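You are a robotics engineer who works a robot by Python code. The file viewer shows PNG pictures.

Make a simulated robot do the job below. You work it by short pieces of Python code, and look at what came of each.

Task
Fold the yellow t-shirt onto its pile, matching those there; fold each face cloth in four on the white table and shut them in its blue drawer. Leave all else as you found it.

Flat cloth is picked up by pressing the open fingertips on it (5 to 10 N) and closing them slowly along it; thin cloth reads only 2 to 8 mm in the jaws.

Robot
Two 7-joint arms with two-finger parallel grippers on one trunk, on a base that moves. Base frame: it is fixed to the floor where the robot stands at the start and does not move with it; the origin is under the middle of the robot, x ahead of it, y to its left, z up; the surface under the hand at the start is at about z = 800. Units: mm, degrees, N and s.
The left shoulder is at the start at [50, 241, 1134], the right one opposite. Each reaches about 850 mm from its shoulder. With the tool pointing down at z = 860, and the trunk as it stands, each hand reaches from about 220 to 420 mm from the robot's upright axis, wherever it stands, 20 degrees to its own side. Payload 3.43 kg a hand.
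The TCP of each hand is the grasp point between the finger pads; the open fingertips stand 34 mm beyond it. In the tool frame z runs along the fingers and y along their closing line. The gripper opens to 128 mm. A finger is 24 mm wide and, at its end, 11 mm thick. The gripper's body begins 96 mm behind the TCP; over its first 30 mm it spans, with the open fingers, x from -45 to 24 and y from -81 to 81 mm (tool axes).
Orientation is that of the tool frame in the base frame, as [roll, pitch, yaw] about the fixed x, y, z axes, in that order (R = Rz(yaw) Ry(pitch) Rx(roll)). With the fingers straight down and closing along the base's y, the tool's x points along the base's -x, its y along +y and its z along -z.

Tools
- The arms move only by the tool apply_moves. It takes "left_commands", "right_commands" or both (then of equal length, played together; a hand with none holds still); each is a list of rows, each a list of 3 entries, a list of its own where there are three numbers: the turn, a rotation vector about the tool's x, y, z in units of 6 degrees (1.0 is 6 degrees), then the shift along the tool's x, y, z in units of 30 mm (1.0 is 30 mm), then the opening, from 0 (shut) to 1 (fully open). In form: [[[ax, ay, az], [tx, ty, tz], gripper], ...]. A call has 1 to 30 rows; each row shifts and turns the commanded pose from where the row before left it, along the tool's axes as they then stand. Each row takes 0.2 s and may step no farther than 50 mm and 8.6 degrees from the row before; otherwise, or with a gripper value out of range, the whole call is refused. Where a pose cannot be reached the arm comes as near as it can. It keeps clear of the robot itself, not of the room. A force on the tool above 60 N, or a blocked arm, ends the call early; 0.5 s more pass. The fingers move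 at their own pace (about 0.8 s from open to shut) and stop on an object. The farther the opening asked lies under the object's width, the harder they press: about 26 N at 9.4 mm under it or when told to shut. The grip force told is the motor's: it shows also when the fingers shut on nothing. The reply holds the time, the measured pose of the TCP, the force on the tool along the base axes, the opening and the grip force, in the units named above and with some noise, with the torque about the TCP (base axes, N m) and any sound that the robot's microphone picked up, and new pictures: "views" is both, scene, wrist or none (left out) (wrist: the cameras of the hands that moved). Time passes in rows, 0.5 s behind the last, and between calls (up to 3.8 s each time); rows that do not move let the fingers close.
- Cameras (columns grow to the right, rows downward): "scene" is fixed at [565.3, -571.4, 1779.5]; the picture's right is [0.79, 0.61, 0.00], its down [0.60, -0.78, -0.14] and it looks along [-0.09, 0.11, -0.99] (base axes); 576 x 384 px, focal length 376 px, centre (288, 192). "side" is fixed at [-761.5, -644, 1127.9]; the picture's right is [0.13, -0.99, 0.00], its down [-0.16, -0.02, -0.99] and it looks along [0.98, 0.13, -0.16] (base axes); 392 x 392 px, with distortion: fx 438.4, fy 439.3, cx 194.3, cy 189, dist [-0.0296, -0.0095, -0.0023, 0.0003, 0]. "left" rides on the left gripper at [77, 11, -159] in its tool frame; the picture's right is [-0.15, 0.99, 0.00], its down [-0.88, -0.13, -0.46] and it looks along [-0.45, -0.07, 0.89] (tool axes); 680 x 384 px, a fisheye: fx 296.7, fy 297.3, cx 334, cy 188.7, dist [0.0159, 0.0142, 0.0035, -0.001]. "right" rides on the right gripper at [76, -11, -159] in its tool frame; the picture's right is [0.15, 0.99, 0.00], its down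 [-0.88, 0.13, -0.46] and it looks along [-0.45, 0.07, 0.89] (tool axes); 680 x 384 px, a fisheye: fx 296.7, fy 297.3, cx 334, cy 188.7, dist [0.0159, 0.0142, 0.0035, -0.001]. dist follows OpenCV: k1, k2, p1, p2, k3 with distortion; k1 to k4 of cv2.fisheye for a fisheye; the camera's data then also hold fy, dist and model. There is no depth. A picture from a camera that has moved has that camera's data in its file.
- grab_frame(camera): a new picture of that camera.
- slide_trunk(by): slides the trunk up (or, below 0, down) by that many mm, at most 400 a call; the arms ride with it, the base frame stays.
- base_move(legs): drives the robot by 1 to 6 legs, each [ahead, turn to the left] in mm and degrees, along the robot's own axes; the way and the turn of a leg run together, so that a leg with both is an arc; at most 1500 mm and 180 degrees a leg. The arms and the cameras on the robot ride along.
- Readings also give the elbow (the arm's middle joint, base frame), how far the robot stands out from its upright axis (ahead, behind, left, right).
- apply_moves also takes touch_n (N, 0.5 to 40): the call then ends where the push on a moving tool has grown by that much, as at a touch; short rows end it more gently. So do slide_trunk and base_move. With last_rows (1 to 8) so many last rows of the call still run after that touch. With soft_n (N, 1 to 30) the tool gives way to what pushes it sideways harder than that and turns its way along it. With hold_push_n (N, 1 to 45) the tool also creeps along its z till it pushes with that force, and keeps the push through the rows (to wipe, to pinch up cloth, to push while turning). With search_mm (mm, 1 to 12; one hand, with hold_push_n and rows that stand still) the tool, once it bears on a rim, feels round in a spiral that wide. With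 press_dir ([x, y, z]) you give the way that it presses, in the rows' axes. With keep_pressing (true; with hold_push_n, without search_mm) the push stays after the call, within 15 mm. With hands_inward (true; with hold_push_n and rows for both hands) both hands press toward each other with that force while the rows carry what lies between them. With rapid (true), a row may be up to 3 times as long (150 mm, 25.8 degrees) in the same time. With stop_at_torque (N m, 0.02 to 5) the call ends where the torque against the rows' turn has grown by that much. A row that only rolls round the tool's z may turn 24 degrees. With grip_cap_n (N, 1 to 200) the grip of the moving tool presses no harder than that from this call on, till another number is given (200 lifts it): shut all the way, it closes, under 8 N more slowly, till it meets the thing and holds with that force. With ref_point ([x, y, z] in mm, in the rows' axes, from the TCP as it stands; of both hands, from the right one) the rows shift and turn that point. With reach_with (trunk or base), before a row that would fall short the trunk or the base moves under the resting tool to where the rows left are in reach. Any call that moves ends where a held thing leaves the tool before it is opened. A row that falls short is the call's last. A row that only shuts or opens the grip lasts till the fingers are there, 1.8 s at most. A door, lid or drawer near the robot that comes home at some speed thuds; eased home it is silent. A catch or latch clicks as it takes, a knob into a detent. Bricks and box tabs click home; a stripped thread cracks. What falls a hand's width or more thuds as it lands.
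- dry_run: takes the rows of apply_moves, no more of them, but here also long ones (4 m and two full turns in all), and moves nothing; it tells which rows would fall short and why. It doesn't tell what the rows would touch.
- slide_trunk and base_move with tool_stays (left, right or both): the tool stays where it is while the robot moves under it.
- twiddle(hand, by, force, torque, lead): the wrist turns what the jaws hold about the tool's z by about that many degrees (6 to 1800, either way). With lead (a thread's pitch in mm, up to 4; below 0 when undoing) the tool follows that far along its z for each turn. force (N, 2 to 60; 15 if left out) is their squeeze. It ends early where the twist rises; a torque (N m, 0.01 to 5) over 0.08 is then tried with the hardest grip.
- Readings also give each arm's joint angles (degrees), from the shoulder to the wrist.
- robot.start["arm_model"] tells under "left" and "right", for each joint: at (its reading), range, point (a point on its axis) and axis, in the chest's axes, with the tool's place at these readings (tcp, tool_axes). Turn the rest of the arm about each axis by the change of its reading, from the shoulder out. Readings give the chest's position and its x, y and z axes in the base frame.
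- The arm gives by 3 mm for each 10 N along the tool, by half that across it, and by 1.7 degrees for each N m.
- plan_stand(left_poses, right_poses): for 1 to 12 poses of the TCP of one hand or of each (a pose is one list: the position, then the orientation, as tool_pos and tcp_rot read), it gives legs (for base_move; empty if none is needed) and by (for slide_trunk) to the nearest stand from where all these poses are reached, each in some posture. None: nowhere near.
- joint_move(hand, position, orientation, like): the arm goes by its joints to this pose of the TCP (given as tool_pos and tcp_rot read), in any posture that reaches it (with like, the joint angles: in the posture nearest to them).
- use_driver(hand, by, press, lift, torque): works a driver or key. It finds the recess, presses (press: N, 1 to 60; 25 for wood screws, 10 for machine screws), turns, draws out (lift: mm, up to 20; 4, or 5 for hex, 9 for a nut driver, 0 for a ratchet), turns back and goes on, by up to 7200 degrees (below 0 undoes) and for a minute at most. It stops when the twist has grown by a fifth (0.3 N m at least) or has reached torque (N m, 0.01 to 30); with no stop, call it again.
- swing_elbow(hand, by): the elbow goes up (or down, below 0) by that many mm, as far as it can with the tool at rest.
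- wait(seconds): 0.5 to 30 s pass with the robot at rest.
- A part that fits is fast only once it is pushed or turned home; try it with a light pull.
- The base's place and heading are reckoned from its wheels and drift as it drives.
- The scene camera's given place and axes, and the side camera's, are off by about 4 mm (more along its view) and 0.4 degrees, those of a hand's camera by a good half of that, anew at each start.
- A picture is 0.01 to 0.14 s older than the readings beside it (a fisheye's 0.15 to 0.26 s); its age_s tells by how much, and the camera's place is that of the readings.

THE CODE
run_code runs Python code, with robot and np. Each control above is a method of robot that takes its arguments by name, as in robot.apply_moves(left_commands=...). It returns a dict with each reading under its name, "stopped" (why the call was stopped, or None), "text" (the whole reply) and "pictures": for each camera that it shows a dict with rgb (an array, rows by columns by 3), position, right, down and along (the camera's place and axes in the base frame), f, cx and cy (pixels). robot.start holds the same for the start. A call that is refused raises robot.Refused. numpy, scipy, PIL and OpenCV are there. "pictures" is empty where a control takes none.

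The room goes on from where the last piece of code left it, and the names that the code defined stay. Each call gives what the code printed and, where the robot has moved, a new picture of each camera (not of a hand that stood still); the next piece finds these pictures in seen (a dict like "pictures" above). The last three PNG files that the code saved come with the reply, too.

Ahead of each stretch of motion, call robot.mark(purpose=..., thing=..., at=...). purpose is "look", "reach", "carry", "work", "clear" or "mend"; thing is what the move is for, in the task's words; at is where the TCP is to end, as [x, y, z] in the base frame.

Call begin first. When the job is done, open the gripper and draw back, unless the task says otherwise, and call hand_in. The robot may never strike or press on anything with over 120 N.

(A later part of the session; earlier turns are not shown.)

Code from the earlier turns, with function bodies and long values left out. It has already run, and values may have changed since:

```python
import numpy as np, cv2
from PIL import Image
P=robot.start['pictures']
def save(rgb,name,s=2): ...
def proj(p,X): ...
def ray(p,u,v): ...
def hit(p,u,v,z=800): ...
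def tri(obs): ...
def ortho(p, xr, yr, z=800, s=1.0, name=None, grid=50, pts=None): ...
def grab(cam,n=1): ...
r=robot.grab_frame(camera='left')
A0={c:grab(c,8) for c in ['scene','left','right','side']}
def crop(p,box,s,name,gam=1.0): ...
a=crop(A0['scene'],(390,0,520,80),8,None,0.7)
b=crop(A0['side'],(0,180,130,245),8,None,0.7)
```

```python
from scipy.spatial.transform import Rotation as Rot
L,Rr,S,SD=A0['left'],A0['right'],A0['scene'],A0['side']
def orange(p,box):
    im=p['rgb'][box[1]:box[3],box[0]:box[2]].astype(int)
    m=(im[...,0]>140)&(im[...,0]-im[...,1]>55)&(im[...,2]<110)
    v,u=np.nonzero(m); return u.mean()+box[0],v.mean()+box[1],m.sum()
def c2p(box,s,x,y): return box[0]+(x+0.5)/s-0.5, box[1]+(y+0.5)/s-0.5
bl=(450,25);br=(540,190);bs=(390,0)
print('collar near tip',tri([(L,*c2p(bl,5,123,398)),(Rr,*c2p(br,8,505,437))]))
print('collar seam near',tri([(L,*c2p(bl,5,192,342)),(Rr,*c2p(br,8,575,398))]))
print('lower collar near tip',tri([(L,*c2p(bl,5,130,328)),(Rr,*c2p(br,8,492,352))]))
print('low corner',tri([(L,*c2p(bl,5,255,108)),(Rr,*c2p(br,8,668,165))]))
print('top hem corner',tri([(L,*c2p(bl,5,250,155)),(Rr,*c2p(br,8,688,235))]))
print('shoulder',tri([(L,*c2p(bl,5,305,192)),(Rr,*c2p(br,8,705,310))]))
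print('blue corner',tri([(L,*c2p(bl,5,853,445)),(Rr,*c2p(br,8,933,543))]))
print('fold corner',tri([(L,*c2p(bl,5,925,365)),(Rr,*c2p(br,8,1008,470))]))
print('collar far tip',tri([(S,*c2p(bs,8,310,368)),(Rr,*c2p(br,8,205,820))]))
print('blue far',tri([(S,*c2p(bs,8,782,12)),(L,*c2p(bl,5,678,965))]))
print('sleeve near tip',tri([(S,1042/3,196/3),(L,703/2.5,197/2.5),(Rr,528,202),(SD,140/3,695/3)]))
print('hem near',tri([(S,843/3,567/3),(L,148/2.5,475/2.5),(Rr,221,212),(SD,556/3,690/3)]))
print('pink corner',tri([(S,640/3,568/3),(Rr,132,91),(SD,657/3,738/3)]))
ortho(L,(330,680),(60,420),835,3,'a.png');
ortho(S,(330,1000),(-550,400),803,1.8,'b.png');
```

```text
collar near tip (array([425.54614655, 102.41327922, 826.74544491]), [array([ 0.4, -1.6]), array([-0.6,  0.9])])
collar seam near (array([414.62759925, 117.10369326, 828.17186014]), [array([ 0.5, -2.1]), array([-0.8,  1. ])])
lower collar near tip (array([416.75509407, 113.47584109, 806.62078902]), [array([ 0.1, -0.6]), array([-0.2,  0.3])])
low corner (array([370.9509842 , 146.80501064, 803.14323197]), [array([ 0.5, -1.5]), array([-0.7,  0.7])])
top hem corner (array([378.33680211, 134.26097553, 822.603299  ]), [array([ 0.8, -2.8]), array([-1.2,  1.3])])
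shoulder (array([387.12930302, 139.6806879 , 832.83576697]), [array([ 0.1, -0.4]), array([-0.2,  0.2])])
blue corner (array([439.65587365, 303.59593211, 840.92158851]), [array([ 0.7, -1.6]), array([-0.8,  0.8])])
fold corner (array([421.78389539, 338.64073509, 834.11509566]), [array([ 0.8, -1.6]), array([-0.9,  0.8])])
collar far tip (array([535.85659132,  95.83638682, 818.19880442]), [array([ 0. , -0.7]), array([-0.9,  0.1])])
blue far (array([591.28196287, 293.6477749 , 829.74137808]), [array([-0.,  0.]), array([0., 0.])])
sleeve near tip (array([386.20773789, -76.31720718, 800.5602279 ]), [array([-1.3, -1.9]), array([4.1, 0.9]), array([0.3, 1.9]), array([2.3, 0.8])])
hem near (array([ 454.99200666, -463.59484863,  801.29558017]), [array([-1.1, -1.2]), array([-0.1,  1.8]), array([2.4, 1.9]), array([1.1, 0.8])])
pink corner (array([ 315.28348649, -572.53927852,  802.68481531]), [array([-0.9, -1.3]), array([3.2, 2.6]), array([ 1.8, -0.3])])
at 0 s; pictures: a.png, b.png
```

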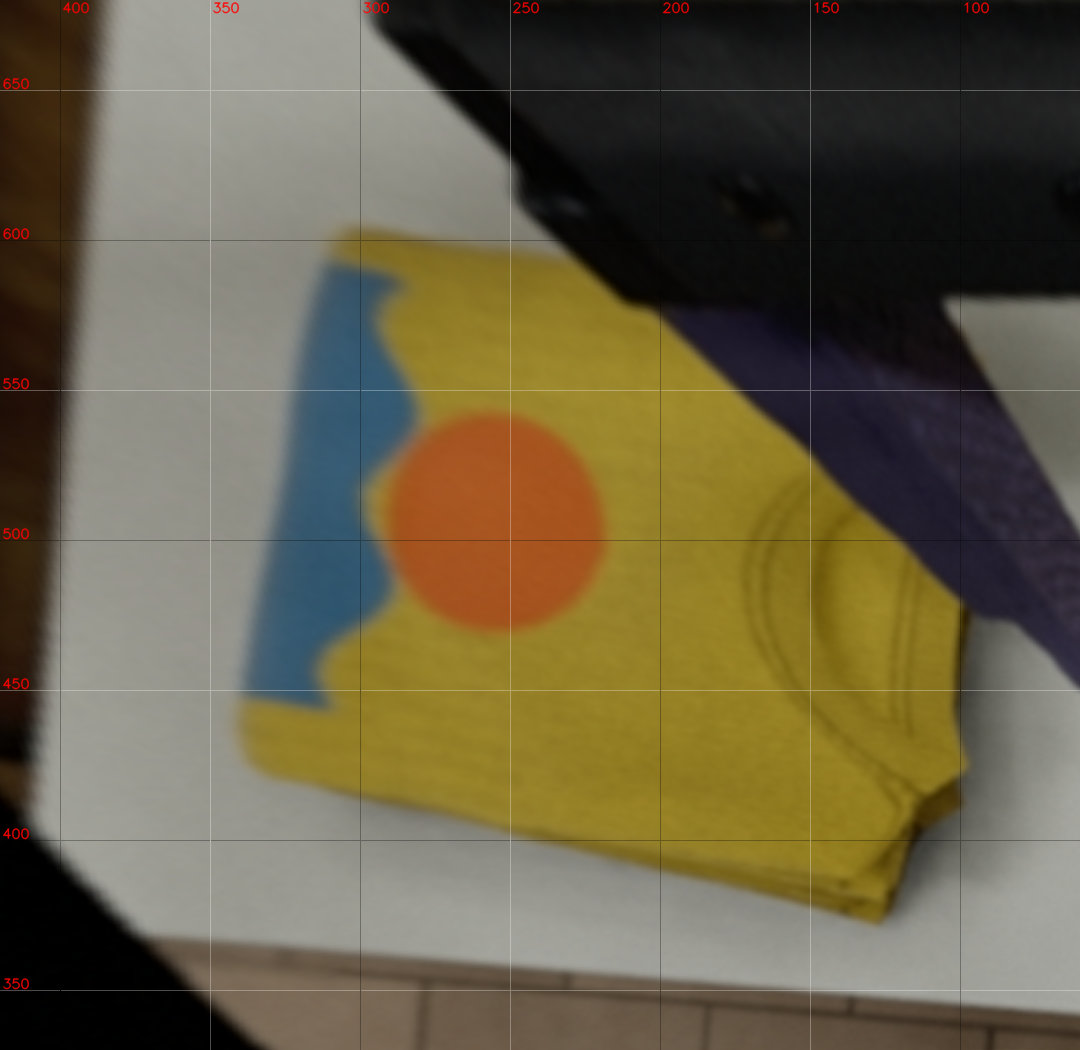

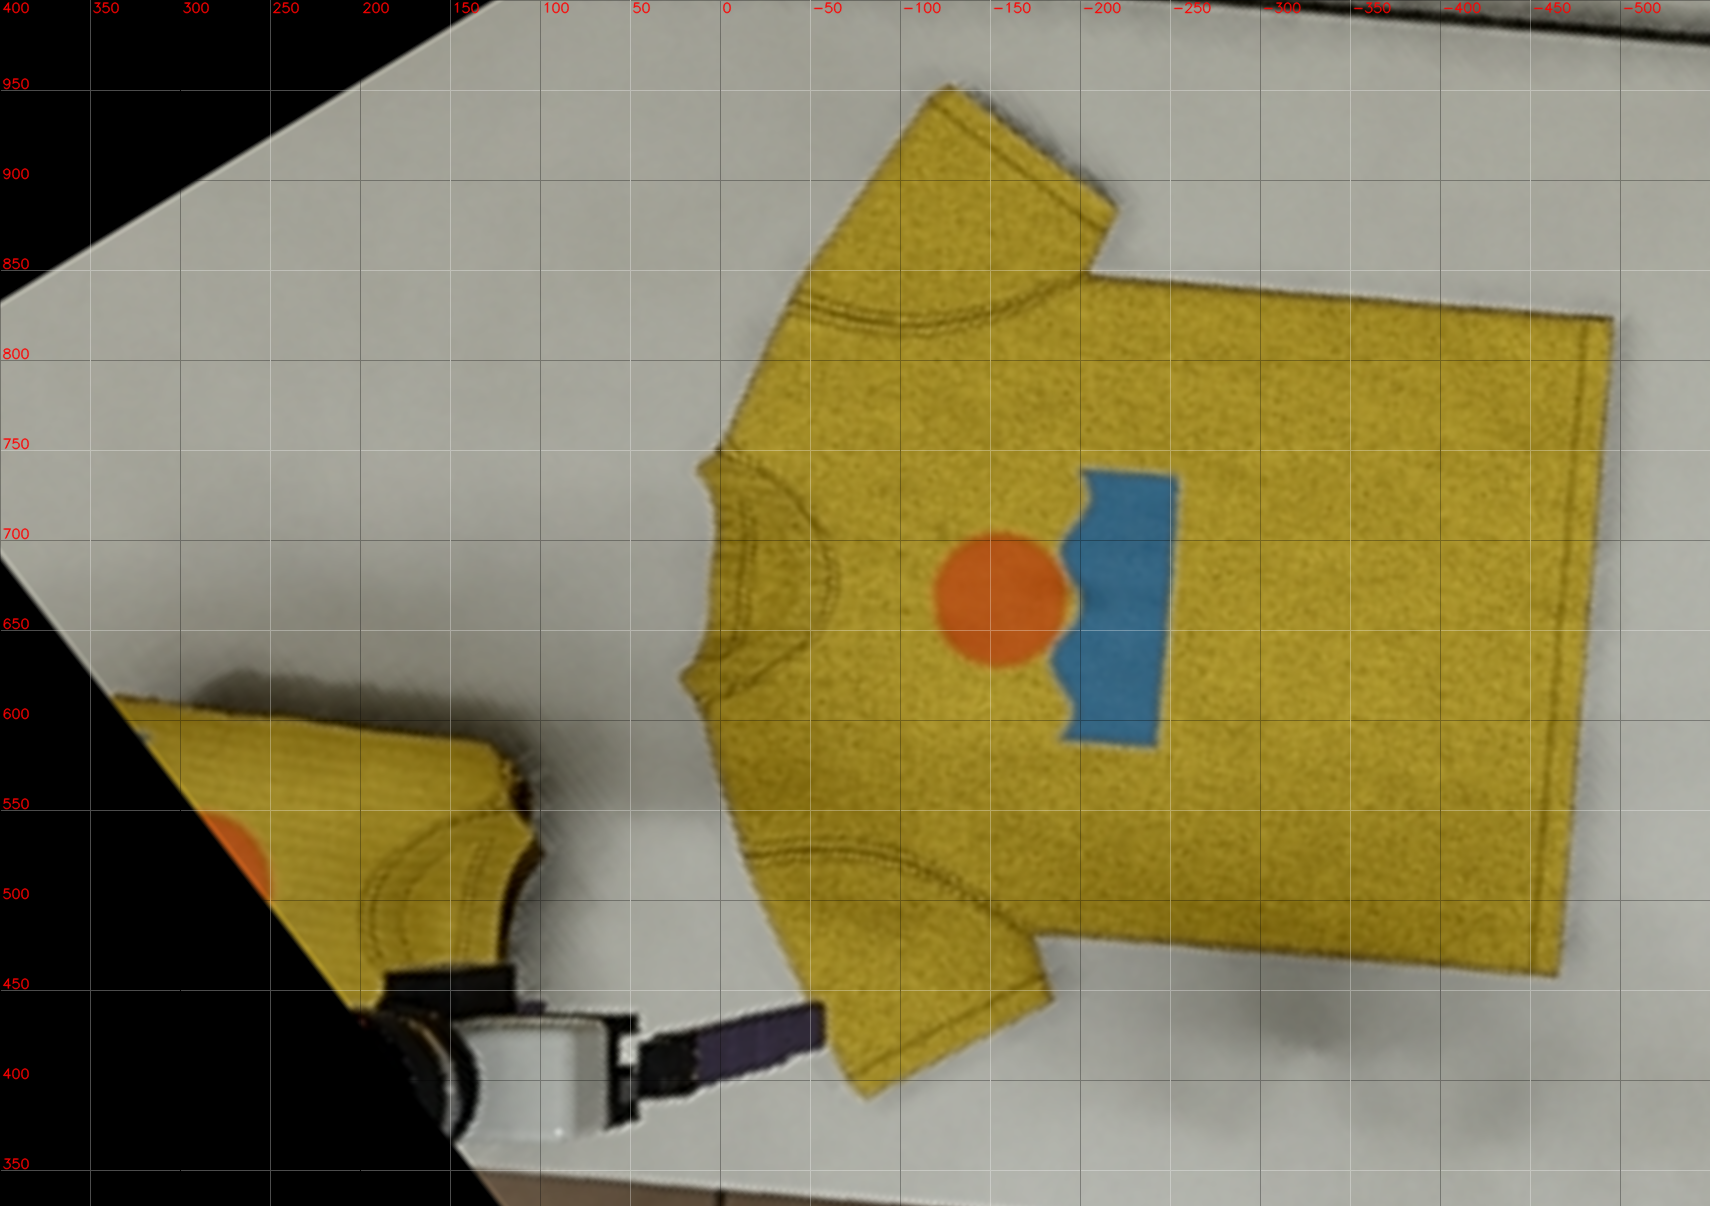

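```python
from scipy.optimize import least_squares
from scipy.spatial.transform import Slerp
AM=robot.start['arm_model']
ST={k:v for k,v in robot.start.items() if k not in('pictures','arm_model')}
def upd(r):
    for k,v in r.items():
        if k!='pictures': ST[k]=v
    return r
def Rof(rpy): return Rot.from_euler('xyz',rpy,degrees=True).as_matrix()
def rpyof(R): return Rot.from_matrix(R).as_euler('xyz',degrees=True)
def fk(h,q,full=False):
    m=AM[h]; R=np.eye(3); t=np.zeros(3); pts=[]
    for i in range(7):
        a=np.array(m['axis'][i]);a/=np.linalg.norm(a); p=np.array(m['point'][i])
        pts.append(R@p+t)
        Ri=Rot.from_rotvec(a*np.radians(q[i]-m['at'][i])).as_matrix()
        t=R@(p-Ri@p)+t; R=R@Ri
    pos=R@np.array(m['tcp'])+t; Rt=R@np.array(m['tool_axes']).T
    return (pos,Rt,pts) if full else (pos,Rt)
for h in('left','right'):
    pos,Rt,pts=fk(h,AM[h]['at'],True); print(h,pos,np.round(np.linalg.norm(np.diff(np.array(pts+[pos]),axis=0),axis=1)))
    for q4 in (2,10,20,40):
        q=list(AM[h]['at']);q[3]=q4;pos,Rt,pts=fk(h,q,True);print(q4,np.linalg.norm(pts[5]-pts[1]))
def pose(h): return np.array(ST[h+'_tool_pos'],float),Rof(ST[h+'_tcp_rot'])
def down(yaw=0,tilt=0,tdir=0):
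    # yaw: turn about base z from the start pose (closing along y). tilt: fingers lean toward heading tdir
    R=Rot.from_euler('z',yaw,degrees=True).as_matrix()@Rof([180,0,180])
    ax=np.array([np.sin(np.radians(tdir)),-np.cos(np.radians(tdir)),0])
    return Rot.from_rotvec(ax*np.radians(tilt)).as_matrix()@R
def step(p0,R0,p1,R1,g):
    return [list(map(float,Rot.from_matrix(R0.T@R1).as_rotvec(degrees=True)/6)),list(map(float,R0.T@(p1-p0)/30)),float(g)]
print(down(0,20,0)[:,2])
def dry(h,p,R):
    p0,R0=pose(h)
    r=robot.dry_run(**{h+'_commands':[step(p0,R0,np.array(p,float),R,1)]})
    return r
r=dry('left',[600,240,834],down()); print(r)
r=dry('left',[660,240,834],down()); print(r['text'])
r=dry('left',[740,240,834],down(0,25,0)); print(r['text'])
r=dry('right',[600,-240,834],down()); print(r['text'])
r=dry('right',[500,-240,1200],down()); print(r['text'])
print(robot.plan_stand(left_poses=[[900,0,834,180,0,180]],right_poses=[[880,-450,834,180,0,180]]))
print(robot.plan_stand(left_poses=[[750,0,834,180,0,180]],right_poses=[[730,-450,834,180,0,180]]))
```

```text
left [ 439.2  -36.7 -200.4] [ 64.  93. 218.  98. 204.  55. 181.]
2 610.681364439766
10 611.2341853238391
20 607.7397577569118
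40 586.9407122274525
right [ 329.5 -345.6 -200.1] [ 64.  93. 218.  98. 204.  55. 181.]
2 610.4502257927908
10 611.0147168770255
20 607.5363762205418
40 586.7740228409313
[ 3.42020143e-01  1.22464680e-16 -9.39692621e-01]
{'stopped': None, 'text': 'every row is in reach', 'every row is in reach': '', 'pictures': {}}
every row is in reach
every row is in reach
right hand would fall short: row 1 (row 1: joint 1, 2 at its end (1 is at the shoulder); short by 74.0 mm and 0.0 degrees; another posture of the arm reaches the last pose; with reach_with the robot looks for a place from which the rows are in reach)
right hand would fall short: row 1 (row 1: joint 2, 6 at its end (1 is at the shoulder); short by 13.0 mm and 0.0 degrees; another posture of the arm reaches the last pose; with reach_with the robot looks for a place from which the rows are in reach)
{'stopped': None, 'text': 'legs: None\nby: None', 'legs': None, 'by': None, 'pictures': {}}
{'stopped': None, 'text': 'legs: [[0.0, -56.3], [270.4, 0.0], [0.0, 56.3]]\nby: -100.0', 'legs': [[0.0, -56.3], [270.4, 0.0], [0.0, 56.3]], 'by': -100.0, 'pictures': {}}
at 0 s; pictures: scene, side
```

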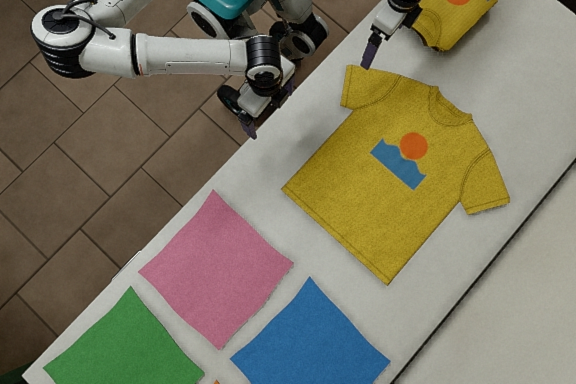

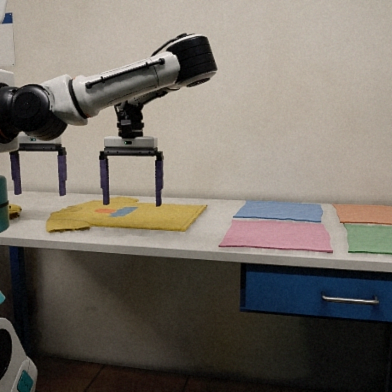

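```python
def stand(legs,x=0,y=0,th=0):
    for d,t in legs:
        t=np.radians(t); a=np.radians(th)
        if abs(t)<1e-6: x+=d*np.cos(a); y+=d*np.sin(a)
        else: x+=d/t*(np.sin(a+t)-np.sin(a)); y-=d/t*(np.cos(a+t)-np.cos(a))
        th+=np.degrees(t)
    return np.round([x,y,th],1)
for X in (700,760,780,800,820,840,860):
    r=robot.plan_stand(left_poses=[[X,0,834,180,0,180]],right_poses=[[X-38,-460,834,180,0,180]])
    print(X,r['legs'],r['by'],stand(r['legs']) if r['legs'] else None)
for X in (760,800,850,900):
    r=robot.plan_stand(right_poses=[[X,-300,834,180,0,180]])
    print(X,r['legs'],r['by'],stand(r['legs']) if r['legs'] else None)
crop(A0['scene'],(20,0,340,150),5,'a.png',0.7)
crop(A0['right'],(380,0,680,130),5,'b.png',0.7)
crop(A0['side'],(0,0,130,392),3,'c.png',0.7)
```

```text
700 [[0.0, -56.3], [270.4, 0.0], [0.0, 56.3]] 0.0 [ 150. -225.    0.]
760 [[0.0, -56.3], [270.4, 0.0], [0.0, 56.3]] -100.0 [ 150. -225.    0.]
780 None None None
800 None None None
820 None None None
840 None None None
860 None None None
760 [[0.0, -26.6], [167.7, 0.0], [0.0, 41.6]] 0.0 [149.9 -75.1  15. ]
800 [[0.0, -63.4], [167.7, 0.0], [0.0, 123.4]] 0.0 [  75.1 -149.9   60. ]
850 [[0.0, -56.3], [270.4, 0.0], [0.0, 146.3]] -200.0 [ 150. -225.   90.]
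900 [[0.0, -63.4], [335.4, 0.0], [0.0, 153.4]] -200.0 [ 150.2 -299.9   90. ]
at 0 s; pictures: scene, side, a.png, b.png, c.png
```

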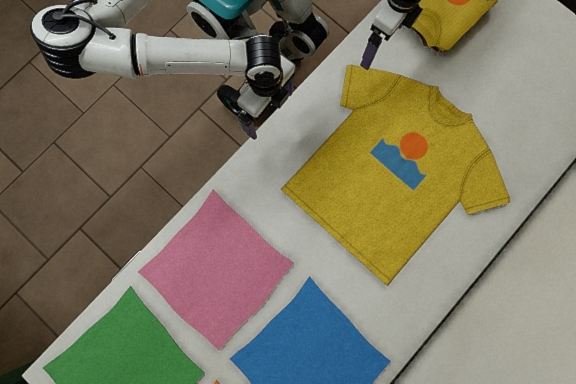

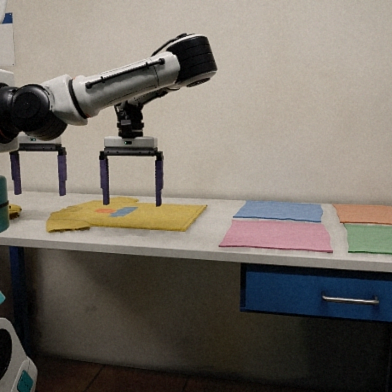

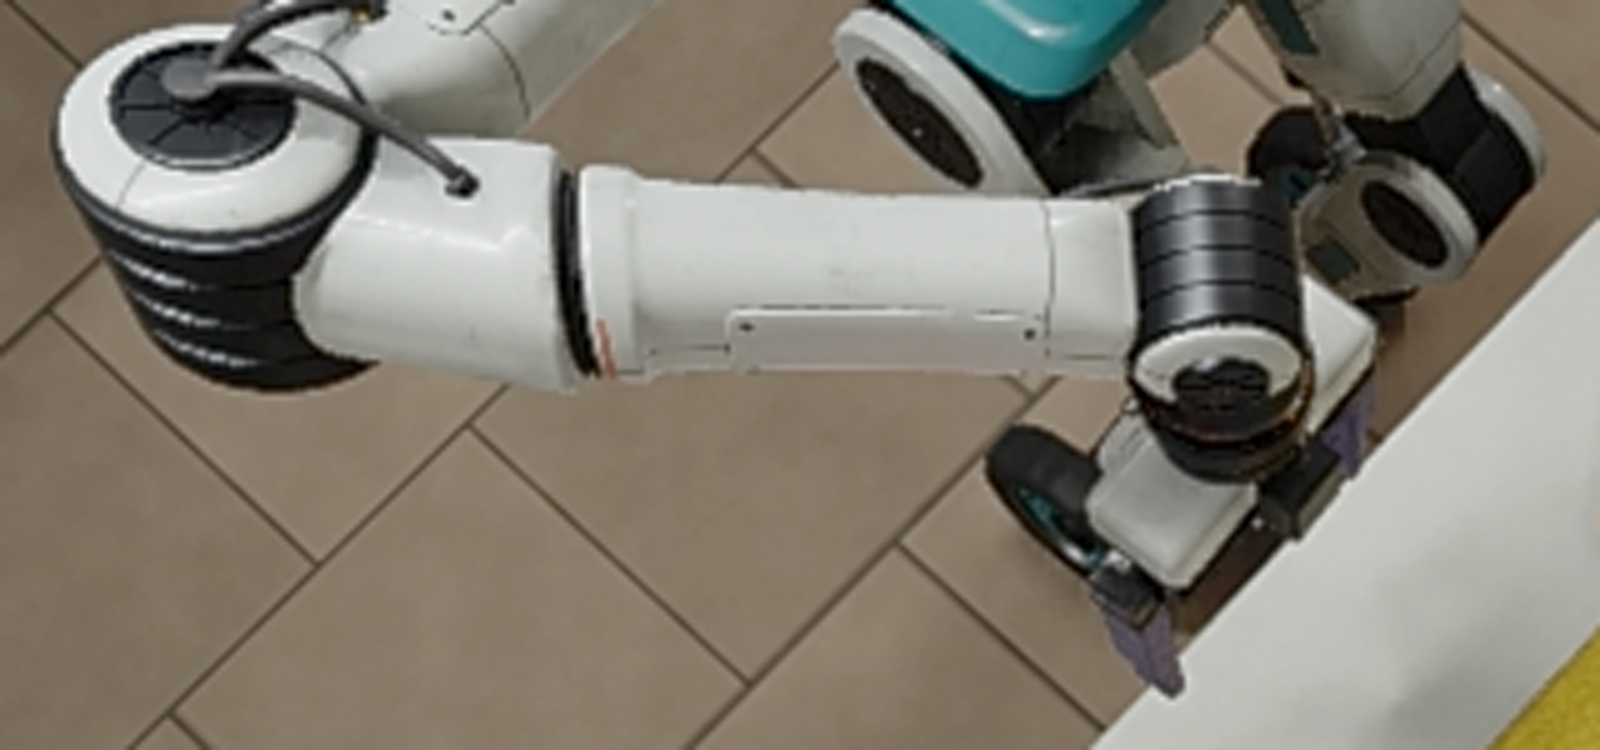

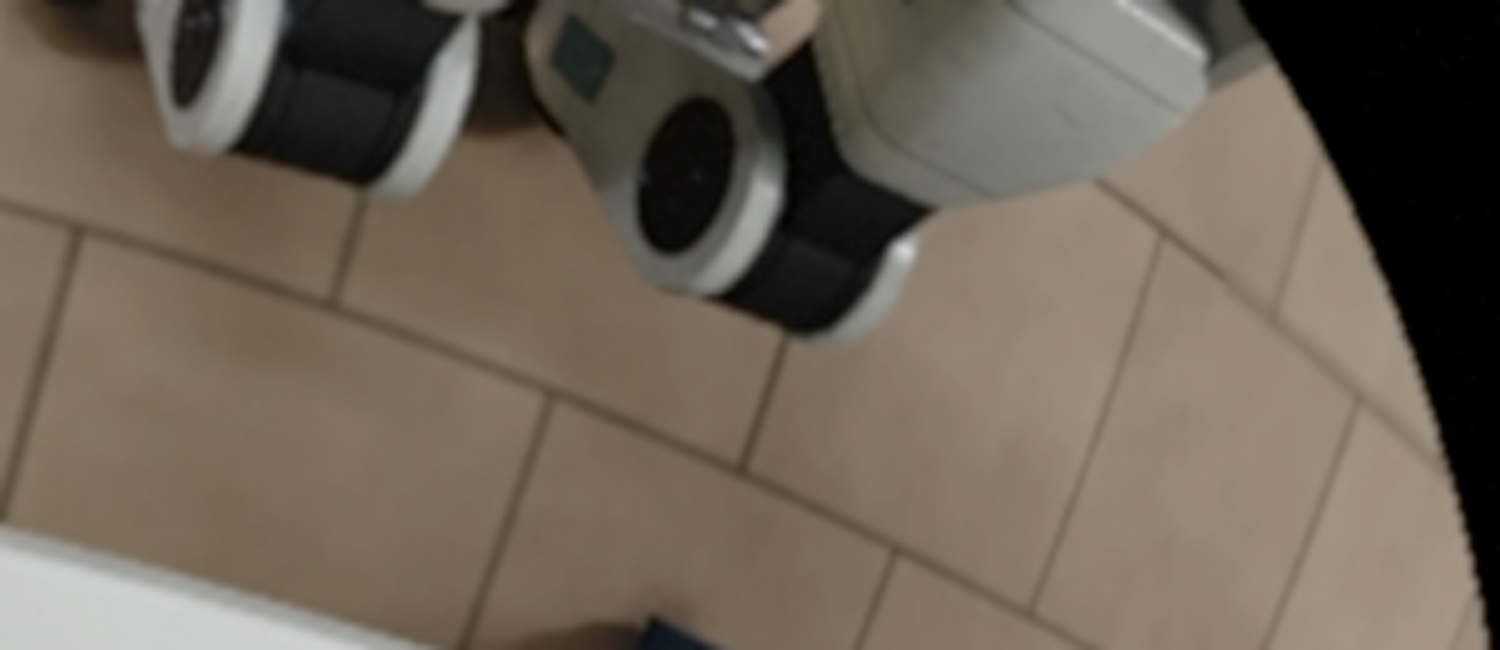

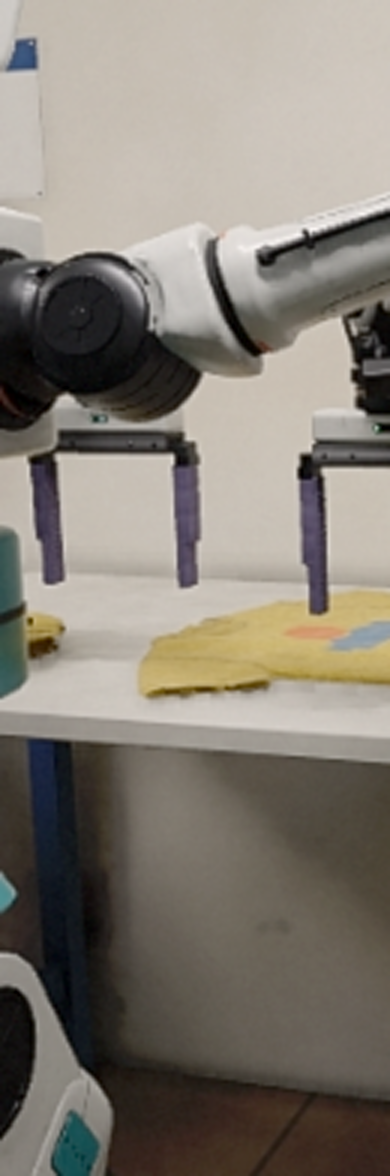

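```python
TH=-4.8; O=np.array([333.,0,0]); U=np.array([np.cos(np.radians(TH)),np.sin(np.radians(TH)),0]); V=np.array([-U[1],U[0],0]); Z=np.array([0,0,1.])
def T2B(u,v,h=0): return O+u*U+v*V+(800+h)*Z
def B2T(p): d=np.asarray(p,float)-O; return np.array([d@U,d@V,d[2]-800])
def tdown(yaw=0,tilt=0,tdir=0): return down(yaw+TH,tilt,tdir+TH)
def tcp_from_tip(tip,R): return tip-34*R[:,2]
LIM=np.array(AM['left']['range'])
def rod(a,t):
    K=np.array([[0,-a[2],a[1]],[a[2],0,-a[0]],[-a[1],a[0],0]]); return np.eye(3)+np.sin(t)*K+(1-np.cos(t))*K@K
AX={h:np.array(AM[h]['axis'])/np.linalg.norm(AM[h]['axis'],axis=1)[:,None] for h in AM}; PT={h:np.array(AM[h]['point']) for h in AM}
def fk(h,q,full=False):
    m=AM[h]; R=np.eye(3); t=np.zeros(3); pts=[]
    for i in range(7):
        p=PT[h][i]; pts.append(R@p+t); Ri=rod(AX[h][i],np.radians(q[i]-m['at'][i])); t=R@(p-Ri@p)+t; R=R@Ri
    pos=R@np.array(m['tcp'])+t; Rt=R@np.array(m['tool_axes']).T
    return (pos,Rt,pts) if full else (pos,Rt)
def ik(h,p,R,base,q0,w=0.02):
    # base=(x,y,heading,chest z)
    Rb=rod(Z,np.radians(base[2])); pc=Rb.T@(p-np.array([base[0],base[1],base[3]])); Rc=Rb.T@R
    def f(q):
        a,b=fk(h,q); m=np.minimum(q-LIM[:,0],LIM[:,1]-q)
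        return np.r_[a-pc,Rot.from_matrix(Rc.T@b).as_rotvec()*300,w*(q-q0),0.05*np.maximum(0,20-m)]
    s=least_squares(f,np.clip(q0,LIM[:,0]+.1,LIM[:,1]-.1),bounds=(LIM[:,0],LIM[:,1]),max_nfev=60)
    return s.x,np.linalg.norm(s.fun[:6])
def study(h,wps,base,q0):
    q=np.array(q0,float)
    for (u,v,hh,yaw,tilt,td) in wps:
        R=tdown(yaw,tilt,td); p=tcp_from_tip(T2B(u,v,hh),R)
        q,e=ik(h,p,R,base,q); el=fk(h,q,True)[2][3]
        print(h,(u,v,hh,yaw,tilt,td),'err %.0f'%e,np.round(q),'elbow',np.round(el))
def bt(u,v,hd,z=1134.5): p=T2B(u,v); return (p[0],p[1],hd+TH,z)
qL=np.array(AM['left']['at']); qR=np.array([90,40,100,90,80,90,0.])
for yl,yr in((90,-90),(-90,90)):
  for b in (bt(-175,-200,0),):
    print(b)
    path=[(160,0,0),(140,100,5),(100,220,15),(60,340,30),(30,470,45),(150,380,45),(300,200,35),(485,20,25),(390,90,10),(300,10,0)]
    study('left',[(u,-15,hh,yl,t,0) for u,hh,t in path],b,qL)
    study('right',[(u,-440,hh,yr,t,0) for u,hh,t in path],b,qR)
```

```text
(np.float64(141.87818096487365), np.float64(-184.65494926674566), -4.8, 1134.5)
left (160, -15, 0, 90, 0, 0) err 0 [  87.   51. -100.  129. -100.   81.  -11.] elbow [258. 471. -16.]
left (140, -15, 100, 90, 5, 0) err 0 [ 99.  54. -91. 139. -87.  90.  -5.] elbow [244. 482.  31.]
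left (100, -15, 220, 90, 15, 0) err 5 [121.  54. -78. 144. -63.  97.   3.] elbow [217. 481. 106.]
left (60, -15, 340, 90, 30, 0) err 0 [150.  53. -71. 139. -45. 102.   5.] elbow [146. 476. 179.]
left (30, -15, 470, 90, 45, 0) err 0 [163.  46. -63. 121. -44. 115.   1.] elbow [107. 451. 222.]
left (150, -15, 380, 90, 45, 0) err 0 [150.  54. -79. 138. -67.  98.  -3.] elbow [146. 479. 175.]
left (300, -15, 200, 90, 35, 0) err 0 [ 120.   52. -104.  131. -104.   79.   -9.] elbow [232. 472. 101.]
left (485, -15, 20, 90, 25, 0) err 0 [  93.   30. -109.   76. -104.   58.  -36.] elbow [329. 377.  10.]
left (390, -15, 90, 90, 10, 0) err 0 [ 102.   35. -104.   86.  -87.   77.  -39.] elbow [311. 401.  52.]
left (300, -15, 10, 90, 0, 0) err 0 [  96.   39. -108.   98.  -87.   75.  -32.] elbow [303. 420.  22.]
right (160, -440, 0, -90, 0, 0) err 70 [126. -23. 147. 133.  94.  47. 172.] elbow [ 294. -130.  157.]
right (140, -440, 100, -90, 5, 0) err 74 [147. -23. 147. 144.  83.  45. 172.] elbow [ 221. -130.  234.]
right (100, -440, 220, -90, 15, 0) err 115 [164. -23. 126. 144.  58.  62. 172.] elbow [ 141. -135.  277.]
right (60, -440, 340, -90, 30, 0) err 99 [129. -23.  37. 144.  34. 115. 133.] elbow [ 264. -131.  196.]
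right (30, -440, 470, -90, 45, 0) err 138 [154. -23.  45. 133.  38. 115. 142.] elbow [ 167. -133.  267.]
right (150, -440, 380, -90, 45, 0) err 135 [137. -23.  62. 144.  64. 115. 145.] elbow [ 241. -136.  221.]
right (300, -440, 200, -90, 35, 0) err 66 [158. -23. 147. 133.  95.  47. 172.] elbow [ 176. -130.  261.]
right (485, -440, 20, -90, 25, 0) err 76 [112. -23. 147.  93. 120.  34. 172.] elbow [ 324. -130.   95.]
right (390, -440, 90, -90, 10, 0) err 126 [129. -23. 147. 113. 103.  44. 172.] elbow [ 287. -130.  167.]
right (300, -440, 10, -90, 0, 0) err 113 [121. -23. 147. 118. 100.  45. 172.] elbow [ 306. -130.  136.]
(np.float64(141.87818096487365), np.float64(-184.65494926674566), -4.8, 1134.5)
left (160, -15, 0, -90, 0, 0) err 31 [ 126.   26. -147.  134.  -96.   43. -172.] elbow [289. 370. 151.]
left (140, -15, 100, -90, 5, 0) err 35 [  91.   48.  -82.  143.  -90.   98. -172.] elbow [273. 457.   6.]
left (100, -15, 220, -90, 15, 0) err 5 [ 103.   50.  -59.  144.  -65.  108. -172.] elbow [256. 466.  59.]
left (60, -15, 340, -90, 30, 0) err 0 [ 132.   46.  -51.  139.  -46.  112. -165.] elbow [210. 454. 161.]
left (30, -15, 470, -90, 45, 0) err 17 [ 160.   43.  -59.  124.  -44.  115. -172.] elbow [121. 442. 226.]
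left (150, -15, 380, -90, 45, 0) err 12 [ 127.   44.  -53.  139.  -70.  115. -172.] elbow [229. 447. 148.]
left (300, -15, 200, -90, 35, 0) err 20 [ 157.   28. -147.  134.  -99.   43. -172.] elbow [174. 376. 251.]
left (485, -15, 20, -90, 25, 0) err 64 [ 114.   18. -147.   92. -115.   33. -172.] elbow [330. 327. 104.]
left (390, -15, 90, -90, 10, 0) err 111 [ 130.   19. -147.  113. -100.   39. -172.] elbow [289. 334. 176.]
left (300, -15, 10, -90, 0, 0) err 95 [ 122.   21. -147.  118.  -98.   40. -172.] elbow [308. 340. 143.]
right (160, -440, 0, 90, 0, 0) err 64 [127. -23. 147. 127.  81.  47.   8.] elbow [ 292. -130.  160.]
right (140, -440, 100, 90, 5, 0) err 63 [152. -23. 147. 139.  66.  47.  12.] elbow [ 199. -130.  249.]
right (100, -440, 220, 90, 15, 0) err 91 [170. -23. 145. 140.  51.  52.  21.] elbow [ 116. -131.  282.]
right (60, -440, 340, 90, 30, 0) err 149 [170. -23.  91. 139.  42.  88. -17.] elbow [ 101. -138.  289.]
right (30, -440, 470, 90, 45, 0) err 137 [154. -23.  45. 133.  38. 115. -38.] elbow [ 167. -133.  267.]
right (150, -440, 380, 90, 45, 0) err 135 [137. -23.  62. 144.  64. 115. -35.] elbow [ 241. -136.  221.]
right (300, -440, 200, 90, 35, 0) err 64 [158. -23. 147. 129.  88.  47.   1.] elbow [ 173. -130.  263.]
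right (485, -440, 20, 90, 25, 0) err 1 [113. -23. 147.  77.  74.  34.  43.] elbow [ 323. -130.   98.]
right (390, -440, 90, 90, 10, 0) err 17 [126. -23. 147.  84.  54.  54.  55.] elbow [ 294. -130.  157.]
right (300, -440, 10, 90, 0, 0) err 34 [119. -23. 147.  92.  58.  54.  46.] elbow [ 310. -130.  128.]
at 0 s; pictures: none, as the robot has not moved
```

```python
qR=np.array([90,45,-100,110,-90,80,-20.])
for b in (bt(-175,-200,0),bt(-175,-200,0,1200)):
    print(np.round(b))
    path=[(160,0,0),(140,100,5),(100,220,15),(60,340,30),(30,470,45),(150,380,45),(300,200,35),(485,20,25),(390,90,10),(300,10,0)]
    study('left',[(u,-15,hh,90,t,0) for u,hh,t in path],b,qL)
    study('right',[(u,-440,hh,-90,t,0) for u,hh,t in path],b,qR)
import shutil,os
print(shutil.which('gcc'),shutil.which('g++'),os.cpu_count())
try:
    import numba; print('numba')
except Exception as e: print(e)
```

```text
[ 142. -185.   -5. 1134.]
left (160, -15, 0, 90, 0, 0) err 0 [  87.   51. -100.  129. -100.   81.  -11.] elbow [258. 471. -16.]
left (140, -15, 100, 90, 5, 0) err 0 [ 99.  54. -91. 139. -87.  90.  -5.] elbow [244. 482.  31.]
left (100, -15, 220, 90, 15, 0) err 5 [121.  54. -78. 144. -63.  97.   3.] elbow [217. 481. 106.]
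left (60, -15, 340, 90, 30, 0) err 0 [150.  53. -71. 139. -45. 102.   5.] elbow [146. 476. 179.]
left (30, -15, 470, 90, 45, 0) err 0 [163.  46. -63. 121. -44. 115.   1.] elbow [107. 451. 222.]
left (150, -15, 380, 90, 45, 0) err 0 [150.  54. -79. 138. -67.  98.  -3.] elbow [146. 479. 175.]
left (300, -15, 200, 90, 35, 0) err 0 [ 120.   52. -104.  131. -104.   79.   -9.] elbow [232. 472. 101.]
left (485, -15, 20, 90, 25, 0) err 0 [  93.   30. -109.   76. -104.   58.  -36.] elbow [329. 377.  10.]
left (390, -15, 90, 90, 10, 0) err 0 [ 102.   35. -104.   86.  -87.   77.  -39.] elbow [311. 401.  52.]
left (300, -15, 10, 90, 0, 0) err 0 [  96.   39. -108.   98.  -87.   75.  -32.] elbow [303. 420.  22.]
right (160, -440, 0, -90, 0, 0) err 0 [  89.   63. -104.  130.  -99.   79.  -21.] elbow [ 210. -507.   -6.]
right (140, -440, 100, -90, 5, 0) err 0 [102.  68. -94. 140. -87.  89. -17.] elbow [ 183. -520.   27.]
right (100, -440, 220, -90, 15, 0) err 11 [131.  69. -88. 144. -62.  98. -13.] elbow [ 147. -524.   85.]
right (60, -440, 340, -90, 30, 0) err 0 [153.  67. -74. 140. -44. 107.  -7.] elbow [ 108. -519.  127.]
right (30, -440, 470, -90, 45, 0) err 8 [170.  59. -72. 124. -44. 115. -11.] elbow [  75. -496.  176.]
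right (150, -440, 380, -90, 45, 0) err 0 [153.  67. -81. 139. -67. 101. -15.] elbow [ 112. -518.  125.]
right (300, -440, 200, -90, 35, 0) err 0 [ 122.   63. -105.  132. -104.   78.  -19.] elbow [ 187. -509.   78.]
right (485, -440, 20, -90, 25, 0) err 0 [  93.   36. -109.   77. -102.   56.  -42.] elbow [ 311. -410.    9.]
right (390, -440, 90, -90, 10, 0) err 0 [ 103.   42. -106.   87.  -87.   77.  -45.] elbow [ 289. -433.   50.]
right (300, -440, 10, -90, 0, 0) err 0 [  97.   46. -110.   98.  -87.   75.  -39.] elbow [ 277. -452.   23.]
[ 142. -185.   -5. 1200.]
left (160, -15, 0, 90, 0, 0) err 0 [  75.   50. -101.  125. -111.   78.  -12.] elbow [256. 466. -59.]
left (140, -15, 100, 90, 5, 0) err 0 [  86.   54.  -93.  139. -102.   87.   -5.] elbow [246. 482. -15.]
left (100, -15, 220, 90, 15, 0) err 34 [105.  51. -78. 144. -77.  98.   4.] elbow [252. 470.  58.]
left (60, -15, 340, 90, 30, 0) err 32 [141.  49. -69. 144. -49.  99.  11.] elbow [180. 464. 173.]
left (30, -15, 470, 90, 45, 0) err 0 [158.  48. -58. 135. -41. 109.  11.] elbow [122. 460. 208.]
left (150, -15, 380, 90, 45, 0) err 23 [140.  52. -77. 144. -72.  98.   4.] elbow [179. 474. 160.]
left (300, -15, 200, 90, 35, 0) err 0 [ 108.   52. -105.  134. -117.   78.   -4.] elbow [247. 474.  60.]
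left (485, -15, 20, 90, 25, 0) err 0 [  84.   28. -106.   72. -111.   54.  -35.] elbow [331. 369. -34.]
left (390, -15, 90, 90, 10, 0) err 0 [  93.   35. -103.   86.  -95.   73.  -37.] elbow [316. 401.  11.]
left (300, -15, 10, 90, 0, 0) err 0 [  86.   37. -107.   94.  -94.   71.  -32.] elbow [307. 414. -22.]
right (160, -440, 0, -90, 0, 0) err 0 [  82.   60. -109.  126. -109.   72.  -20.] elbow [ 220. -499.  -30.]
right (140, -440, 100, -90, 5, 0) err 0 [  93.   67. -102.  141. -101.   82.  -16.] elbow [ 187. -520.    4.]
right (100, -440, 220, -90, 15, 0) err 41 [ 134.   68. -110.  144.  -73.   87.  -17.] elbow [ 150. -522.   89.]
right (60, -440, 340, -90, 30, 0) err 40 [160.  69. -89. 144. -47. 101. -11.] elbow [  94. -524.  121.]
right (30, -440, 470, -90, 45, 0) err 0 [162.  63. -62. 136. -40. 113.  -3.] elbow [  89. -510.  151.]
right (150, -440, 380, -90, 45, 0) err 29 [152.  69. -90. 144. -70.  95. -14.] elbow [ 109. -524.  114.]
right (300, -440, 200, -90, 35, 0) err 0 [ 117.   63. -115.  135. -116.   71.  -13.] elbow [ 193. -509.   64.]
right (485, -440, 20, -90, 25, 0) err 0 [  88.   34. -113.   73. -105.   48.  -40.] elbow [ 318. -397.  -18.]
right (390, -440, 90, -90, 10, 0) err 0 [  98.   41. -110.   87.  -90.   69.  -43.] elbow [ 296. -429.   28.]
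right (300, -440, 10, -90, 0, 0) err 0 [  92.   44. -114.   95.  -91.   67.  -39.] elbow [ 287. -442.   -1.]
None None 2
No module named 'numba'
at 0 s; pictures: none, as the robot has not moved
```

```python
from scipy.interpolate import PchipInterpolator
def show(r):
    for h in('left','right'):
        p,R=pose(h); t=B2T(p+34*R[:,2])
        print(h,'tip(u,v,h)',np.round(t,1),'rot',ST[h+'_tcp_rot'],'F',ST[h+'_contact_force'],'w',ST[h+'_width'],'g',ST[h+'_grasp_force'],'q',np.round(ST[h+'_joint angles']))
    print('t',ST['clock'],'stopped',r.get('stopped'),'base',ST['robot x, y, heading'],'chest',ST['chest position'])
    known=('clock','left_','right_','trunk travel','robot x','stands out','chest ')
    ex=[l for l in r['text'].split('\n') if not l.startswith(known)]
    if ex: print('  |',' | '.join(ex))
def legs_to(x,y,hd,back=False):
    x0,y0,h0=ST['robot x, y, heading']; a=np.degrees(np.arctan2(y-y0,x-x0)); d=np.hypot(x-x0,y-y0)
    if back: a+=180; d=-d
    w=lambda t:(t+180)%360-180
    return [[0,float(w(a-h0))],[float(d),0],[0,float(w(hd-a))]]
p=T2B(-212,-218); lg=legs_to(p[0],p[1],TH); print(p,lg)
robot.mark(purpose='reach',thing='yellow t-shirt',at=[float(v) for v in T2B(172,-25,134)])
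r=upd(robot.base_move(legs=lg)); show(r); print(r['text'])
```

```text
[ 103.50174399 -199.49574053  800.        ] [[0, -62.54038382106735], [224.35310930956902, 0], [0, 57.64038382106736]]
left tip(u,v,h) [ 223.5 -264.9   99.8] rot [-180.0, 0.0, 174.9] F [-1.4, -0.9, 0.2] w 128.1 g 0.1 q [  98.    6.  -94.   84.  -82.   88. -102.]
right tip(u,v,h) [ 111.1 -572.6  100.1] rot [180.0, 0.0, 174.9] F [-0.1, -2.7, -0.7] w 128.1 g 0.1 q [ -18.  110.   17.  129.  -76.   77. -137.]
t 7.1 stopped None base [101.7, -206.2, -5.2] chest [99.2, -206.3, 1134.5]
clock: 7.1
left_tool_pos: [533.5, -282.7, 933.8]
left_tcp_rot: [-180.0, 0.0, 174.9]
left_contact_force: [-1.4, -0.9, 0.2]
left_ft_torque: [0.13, -0.27, -0.22]
left_width: 128.1
left_grasp_force: 0.1
left_joint angles: [98.2, 5.8, -93.8, 84.1, -81.6, 87.9, -102.0]
left_elbow: [478.0, 13.0, 1178.0]
right_tool_pos: [395.8, -579.9, 934.1]
right_tcp_rot: [180.0, 0.0, 174.9]
right_contact_force: [-0.1, -2.7, -0.7]
right_ft_torque: [0.41, -0.02, 0.1]
right_width: 128.1
right_grasp_force: 0.1
right_joint angles: [-17.5, 109.7, 16.6, 128.7, -76.3, 76.9, -137.1]
right_elbow: [152.0, -744.0, 1234.0]
trunk travel left (down, up): [-306.0, 95.0]
robot x, y, heading: [101.7, -206.2, -5.2]
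stands out: [480.0, 280.0, 310.0, 600.0]
chest position: [99.2, -206.3, 1134.5]
chest axes: [[0.9959, -0.0904, 0.0001], [0.0904, 0.9959, 0.0002], [-0.0001, -0.0002, 1.0]]
at 7 s; pictures: scene, right, left, side
```

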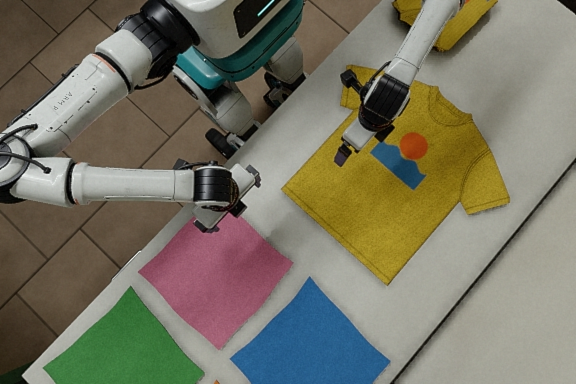

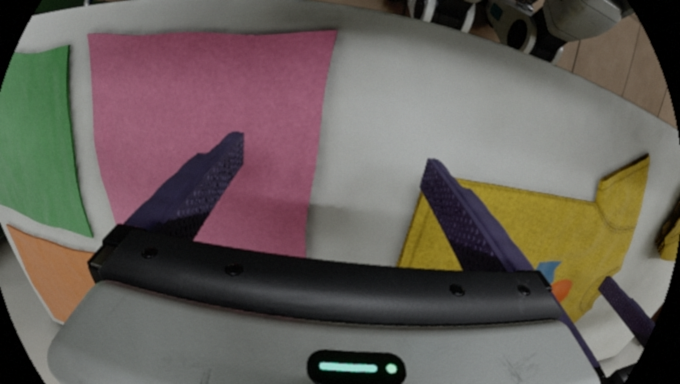

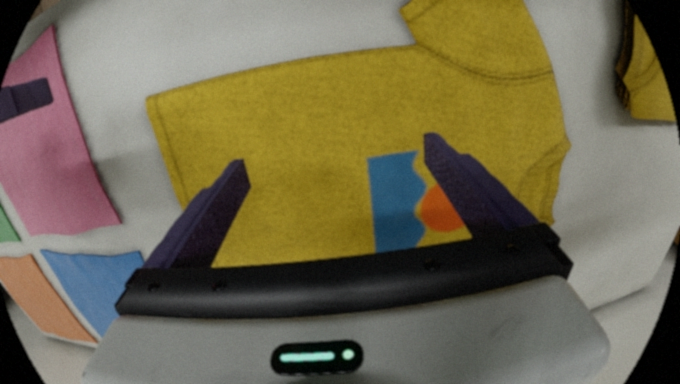

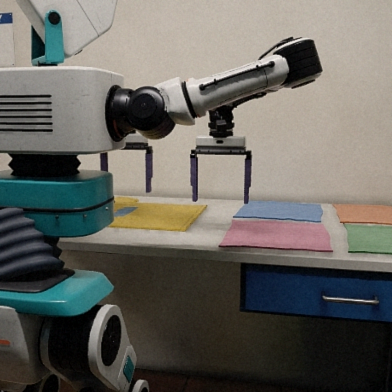

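```python
def tortho(p,ur,vr,h=3,s=1.5,name=None,grid=50,pts=None,gam=1.0):
    us=np.arange(ur[1],ur[0],-1/s); vs=np.arange(vr[1],vr[0],-1/s)
    VV,UU=np.meshgrid(vs,us)
    X=O+UU[...,None]*U+VV[...,None]*V+(800+h)*Z
    uv=proj(p,X).astype(np.float32)
    im=cv2.remap(p['rgb'],uv[...,0],uv[...,1],cv2.INTER_CUBIC)
    if gam!=1: im=(255*(im/255.)**gam).astype(np.uint8)
    raw=im.copy()
    if grid:
        ov=im.copy(); gu=range(int(np.ceil(ur[0]/grid)*grid),int(ur[1])+1,grid); gv=range(int(np.ceil(vr[0]/grid)*grid),int(vr[1])+1,grid)
        for x in gu: r=int(round((ur[1]-x)*s)); cv2.line(ov,(0,r),(im.shape[1],r),(255,255,255) if x%100 else (0,0,0),1)
        for y in gv: c=int(round((vr[1]-y)*s)); cv2.line(ov,(c,0),(c,im.shape[0]),(255,255,255) if y%100 else (0,0,0),1)
        im=cv2.addWeighted(im,0.72,ov,0.28,0)
        for x in gu: r=int(round((ur[1]-x)*s)); cv2.putText(im,str(x),(2,r-2),0,0.45,(255,0,0),1,cv2.LINE_AA)
        for y in gv: c=int(round((vr[1]-y)*s)); cv2.putText(im,str(y),(c+2,12),0,0.45,(255,0,0),1,cv2.LINE_AA)
    if pts is not None:
        for q in pts: cv2.circle(im,(int(round((vr[1]-q[1])*s)),int(round((ur[1]-q[0])*s))),4,(255,0,255),1,cv2.LINE_AA)
    if name: Image.fromarray(im).save(name)
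    return im
A1={c:grab(c,5) for c in ['scene','left','right','side']}
tortho(A1['left'],(-30,400),(-650,150),3,2,'a.png');
tortho(A0['scene'],(-30,700),(-650,150),3,2,'b.png');
tortho(A1['right'],(-30,400),(-1250,-50),3,1.5,'c.png');
```

```text
at 7 s; pictures: a.png, b.png, c.png
```

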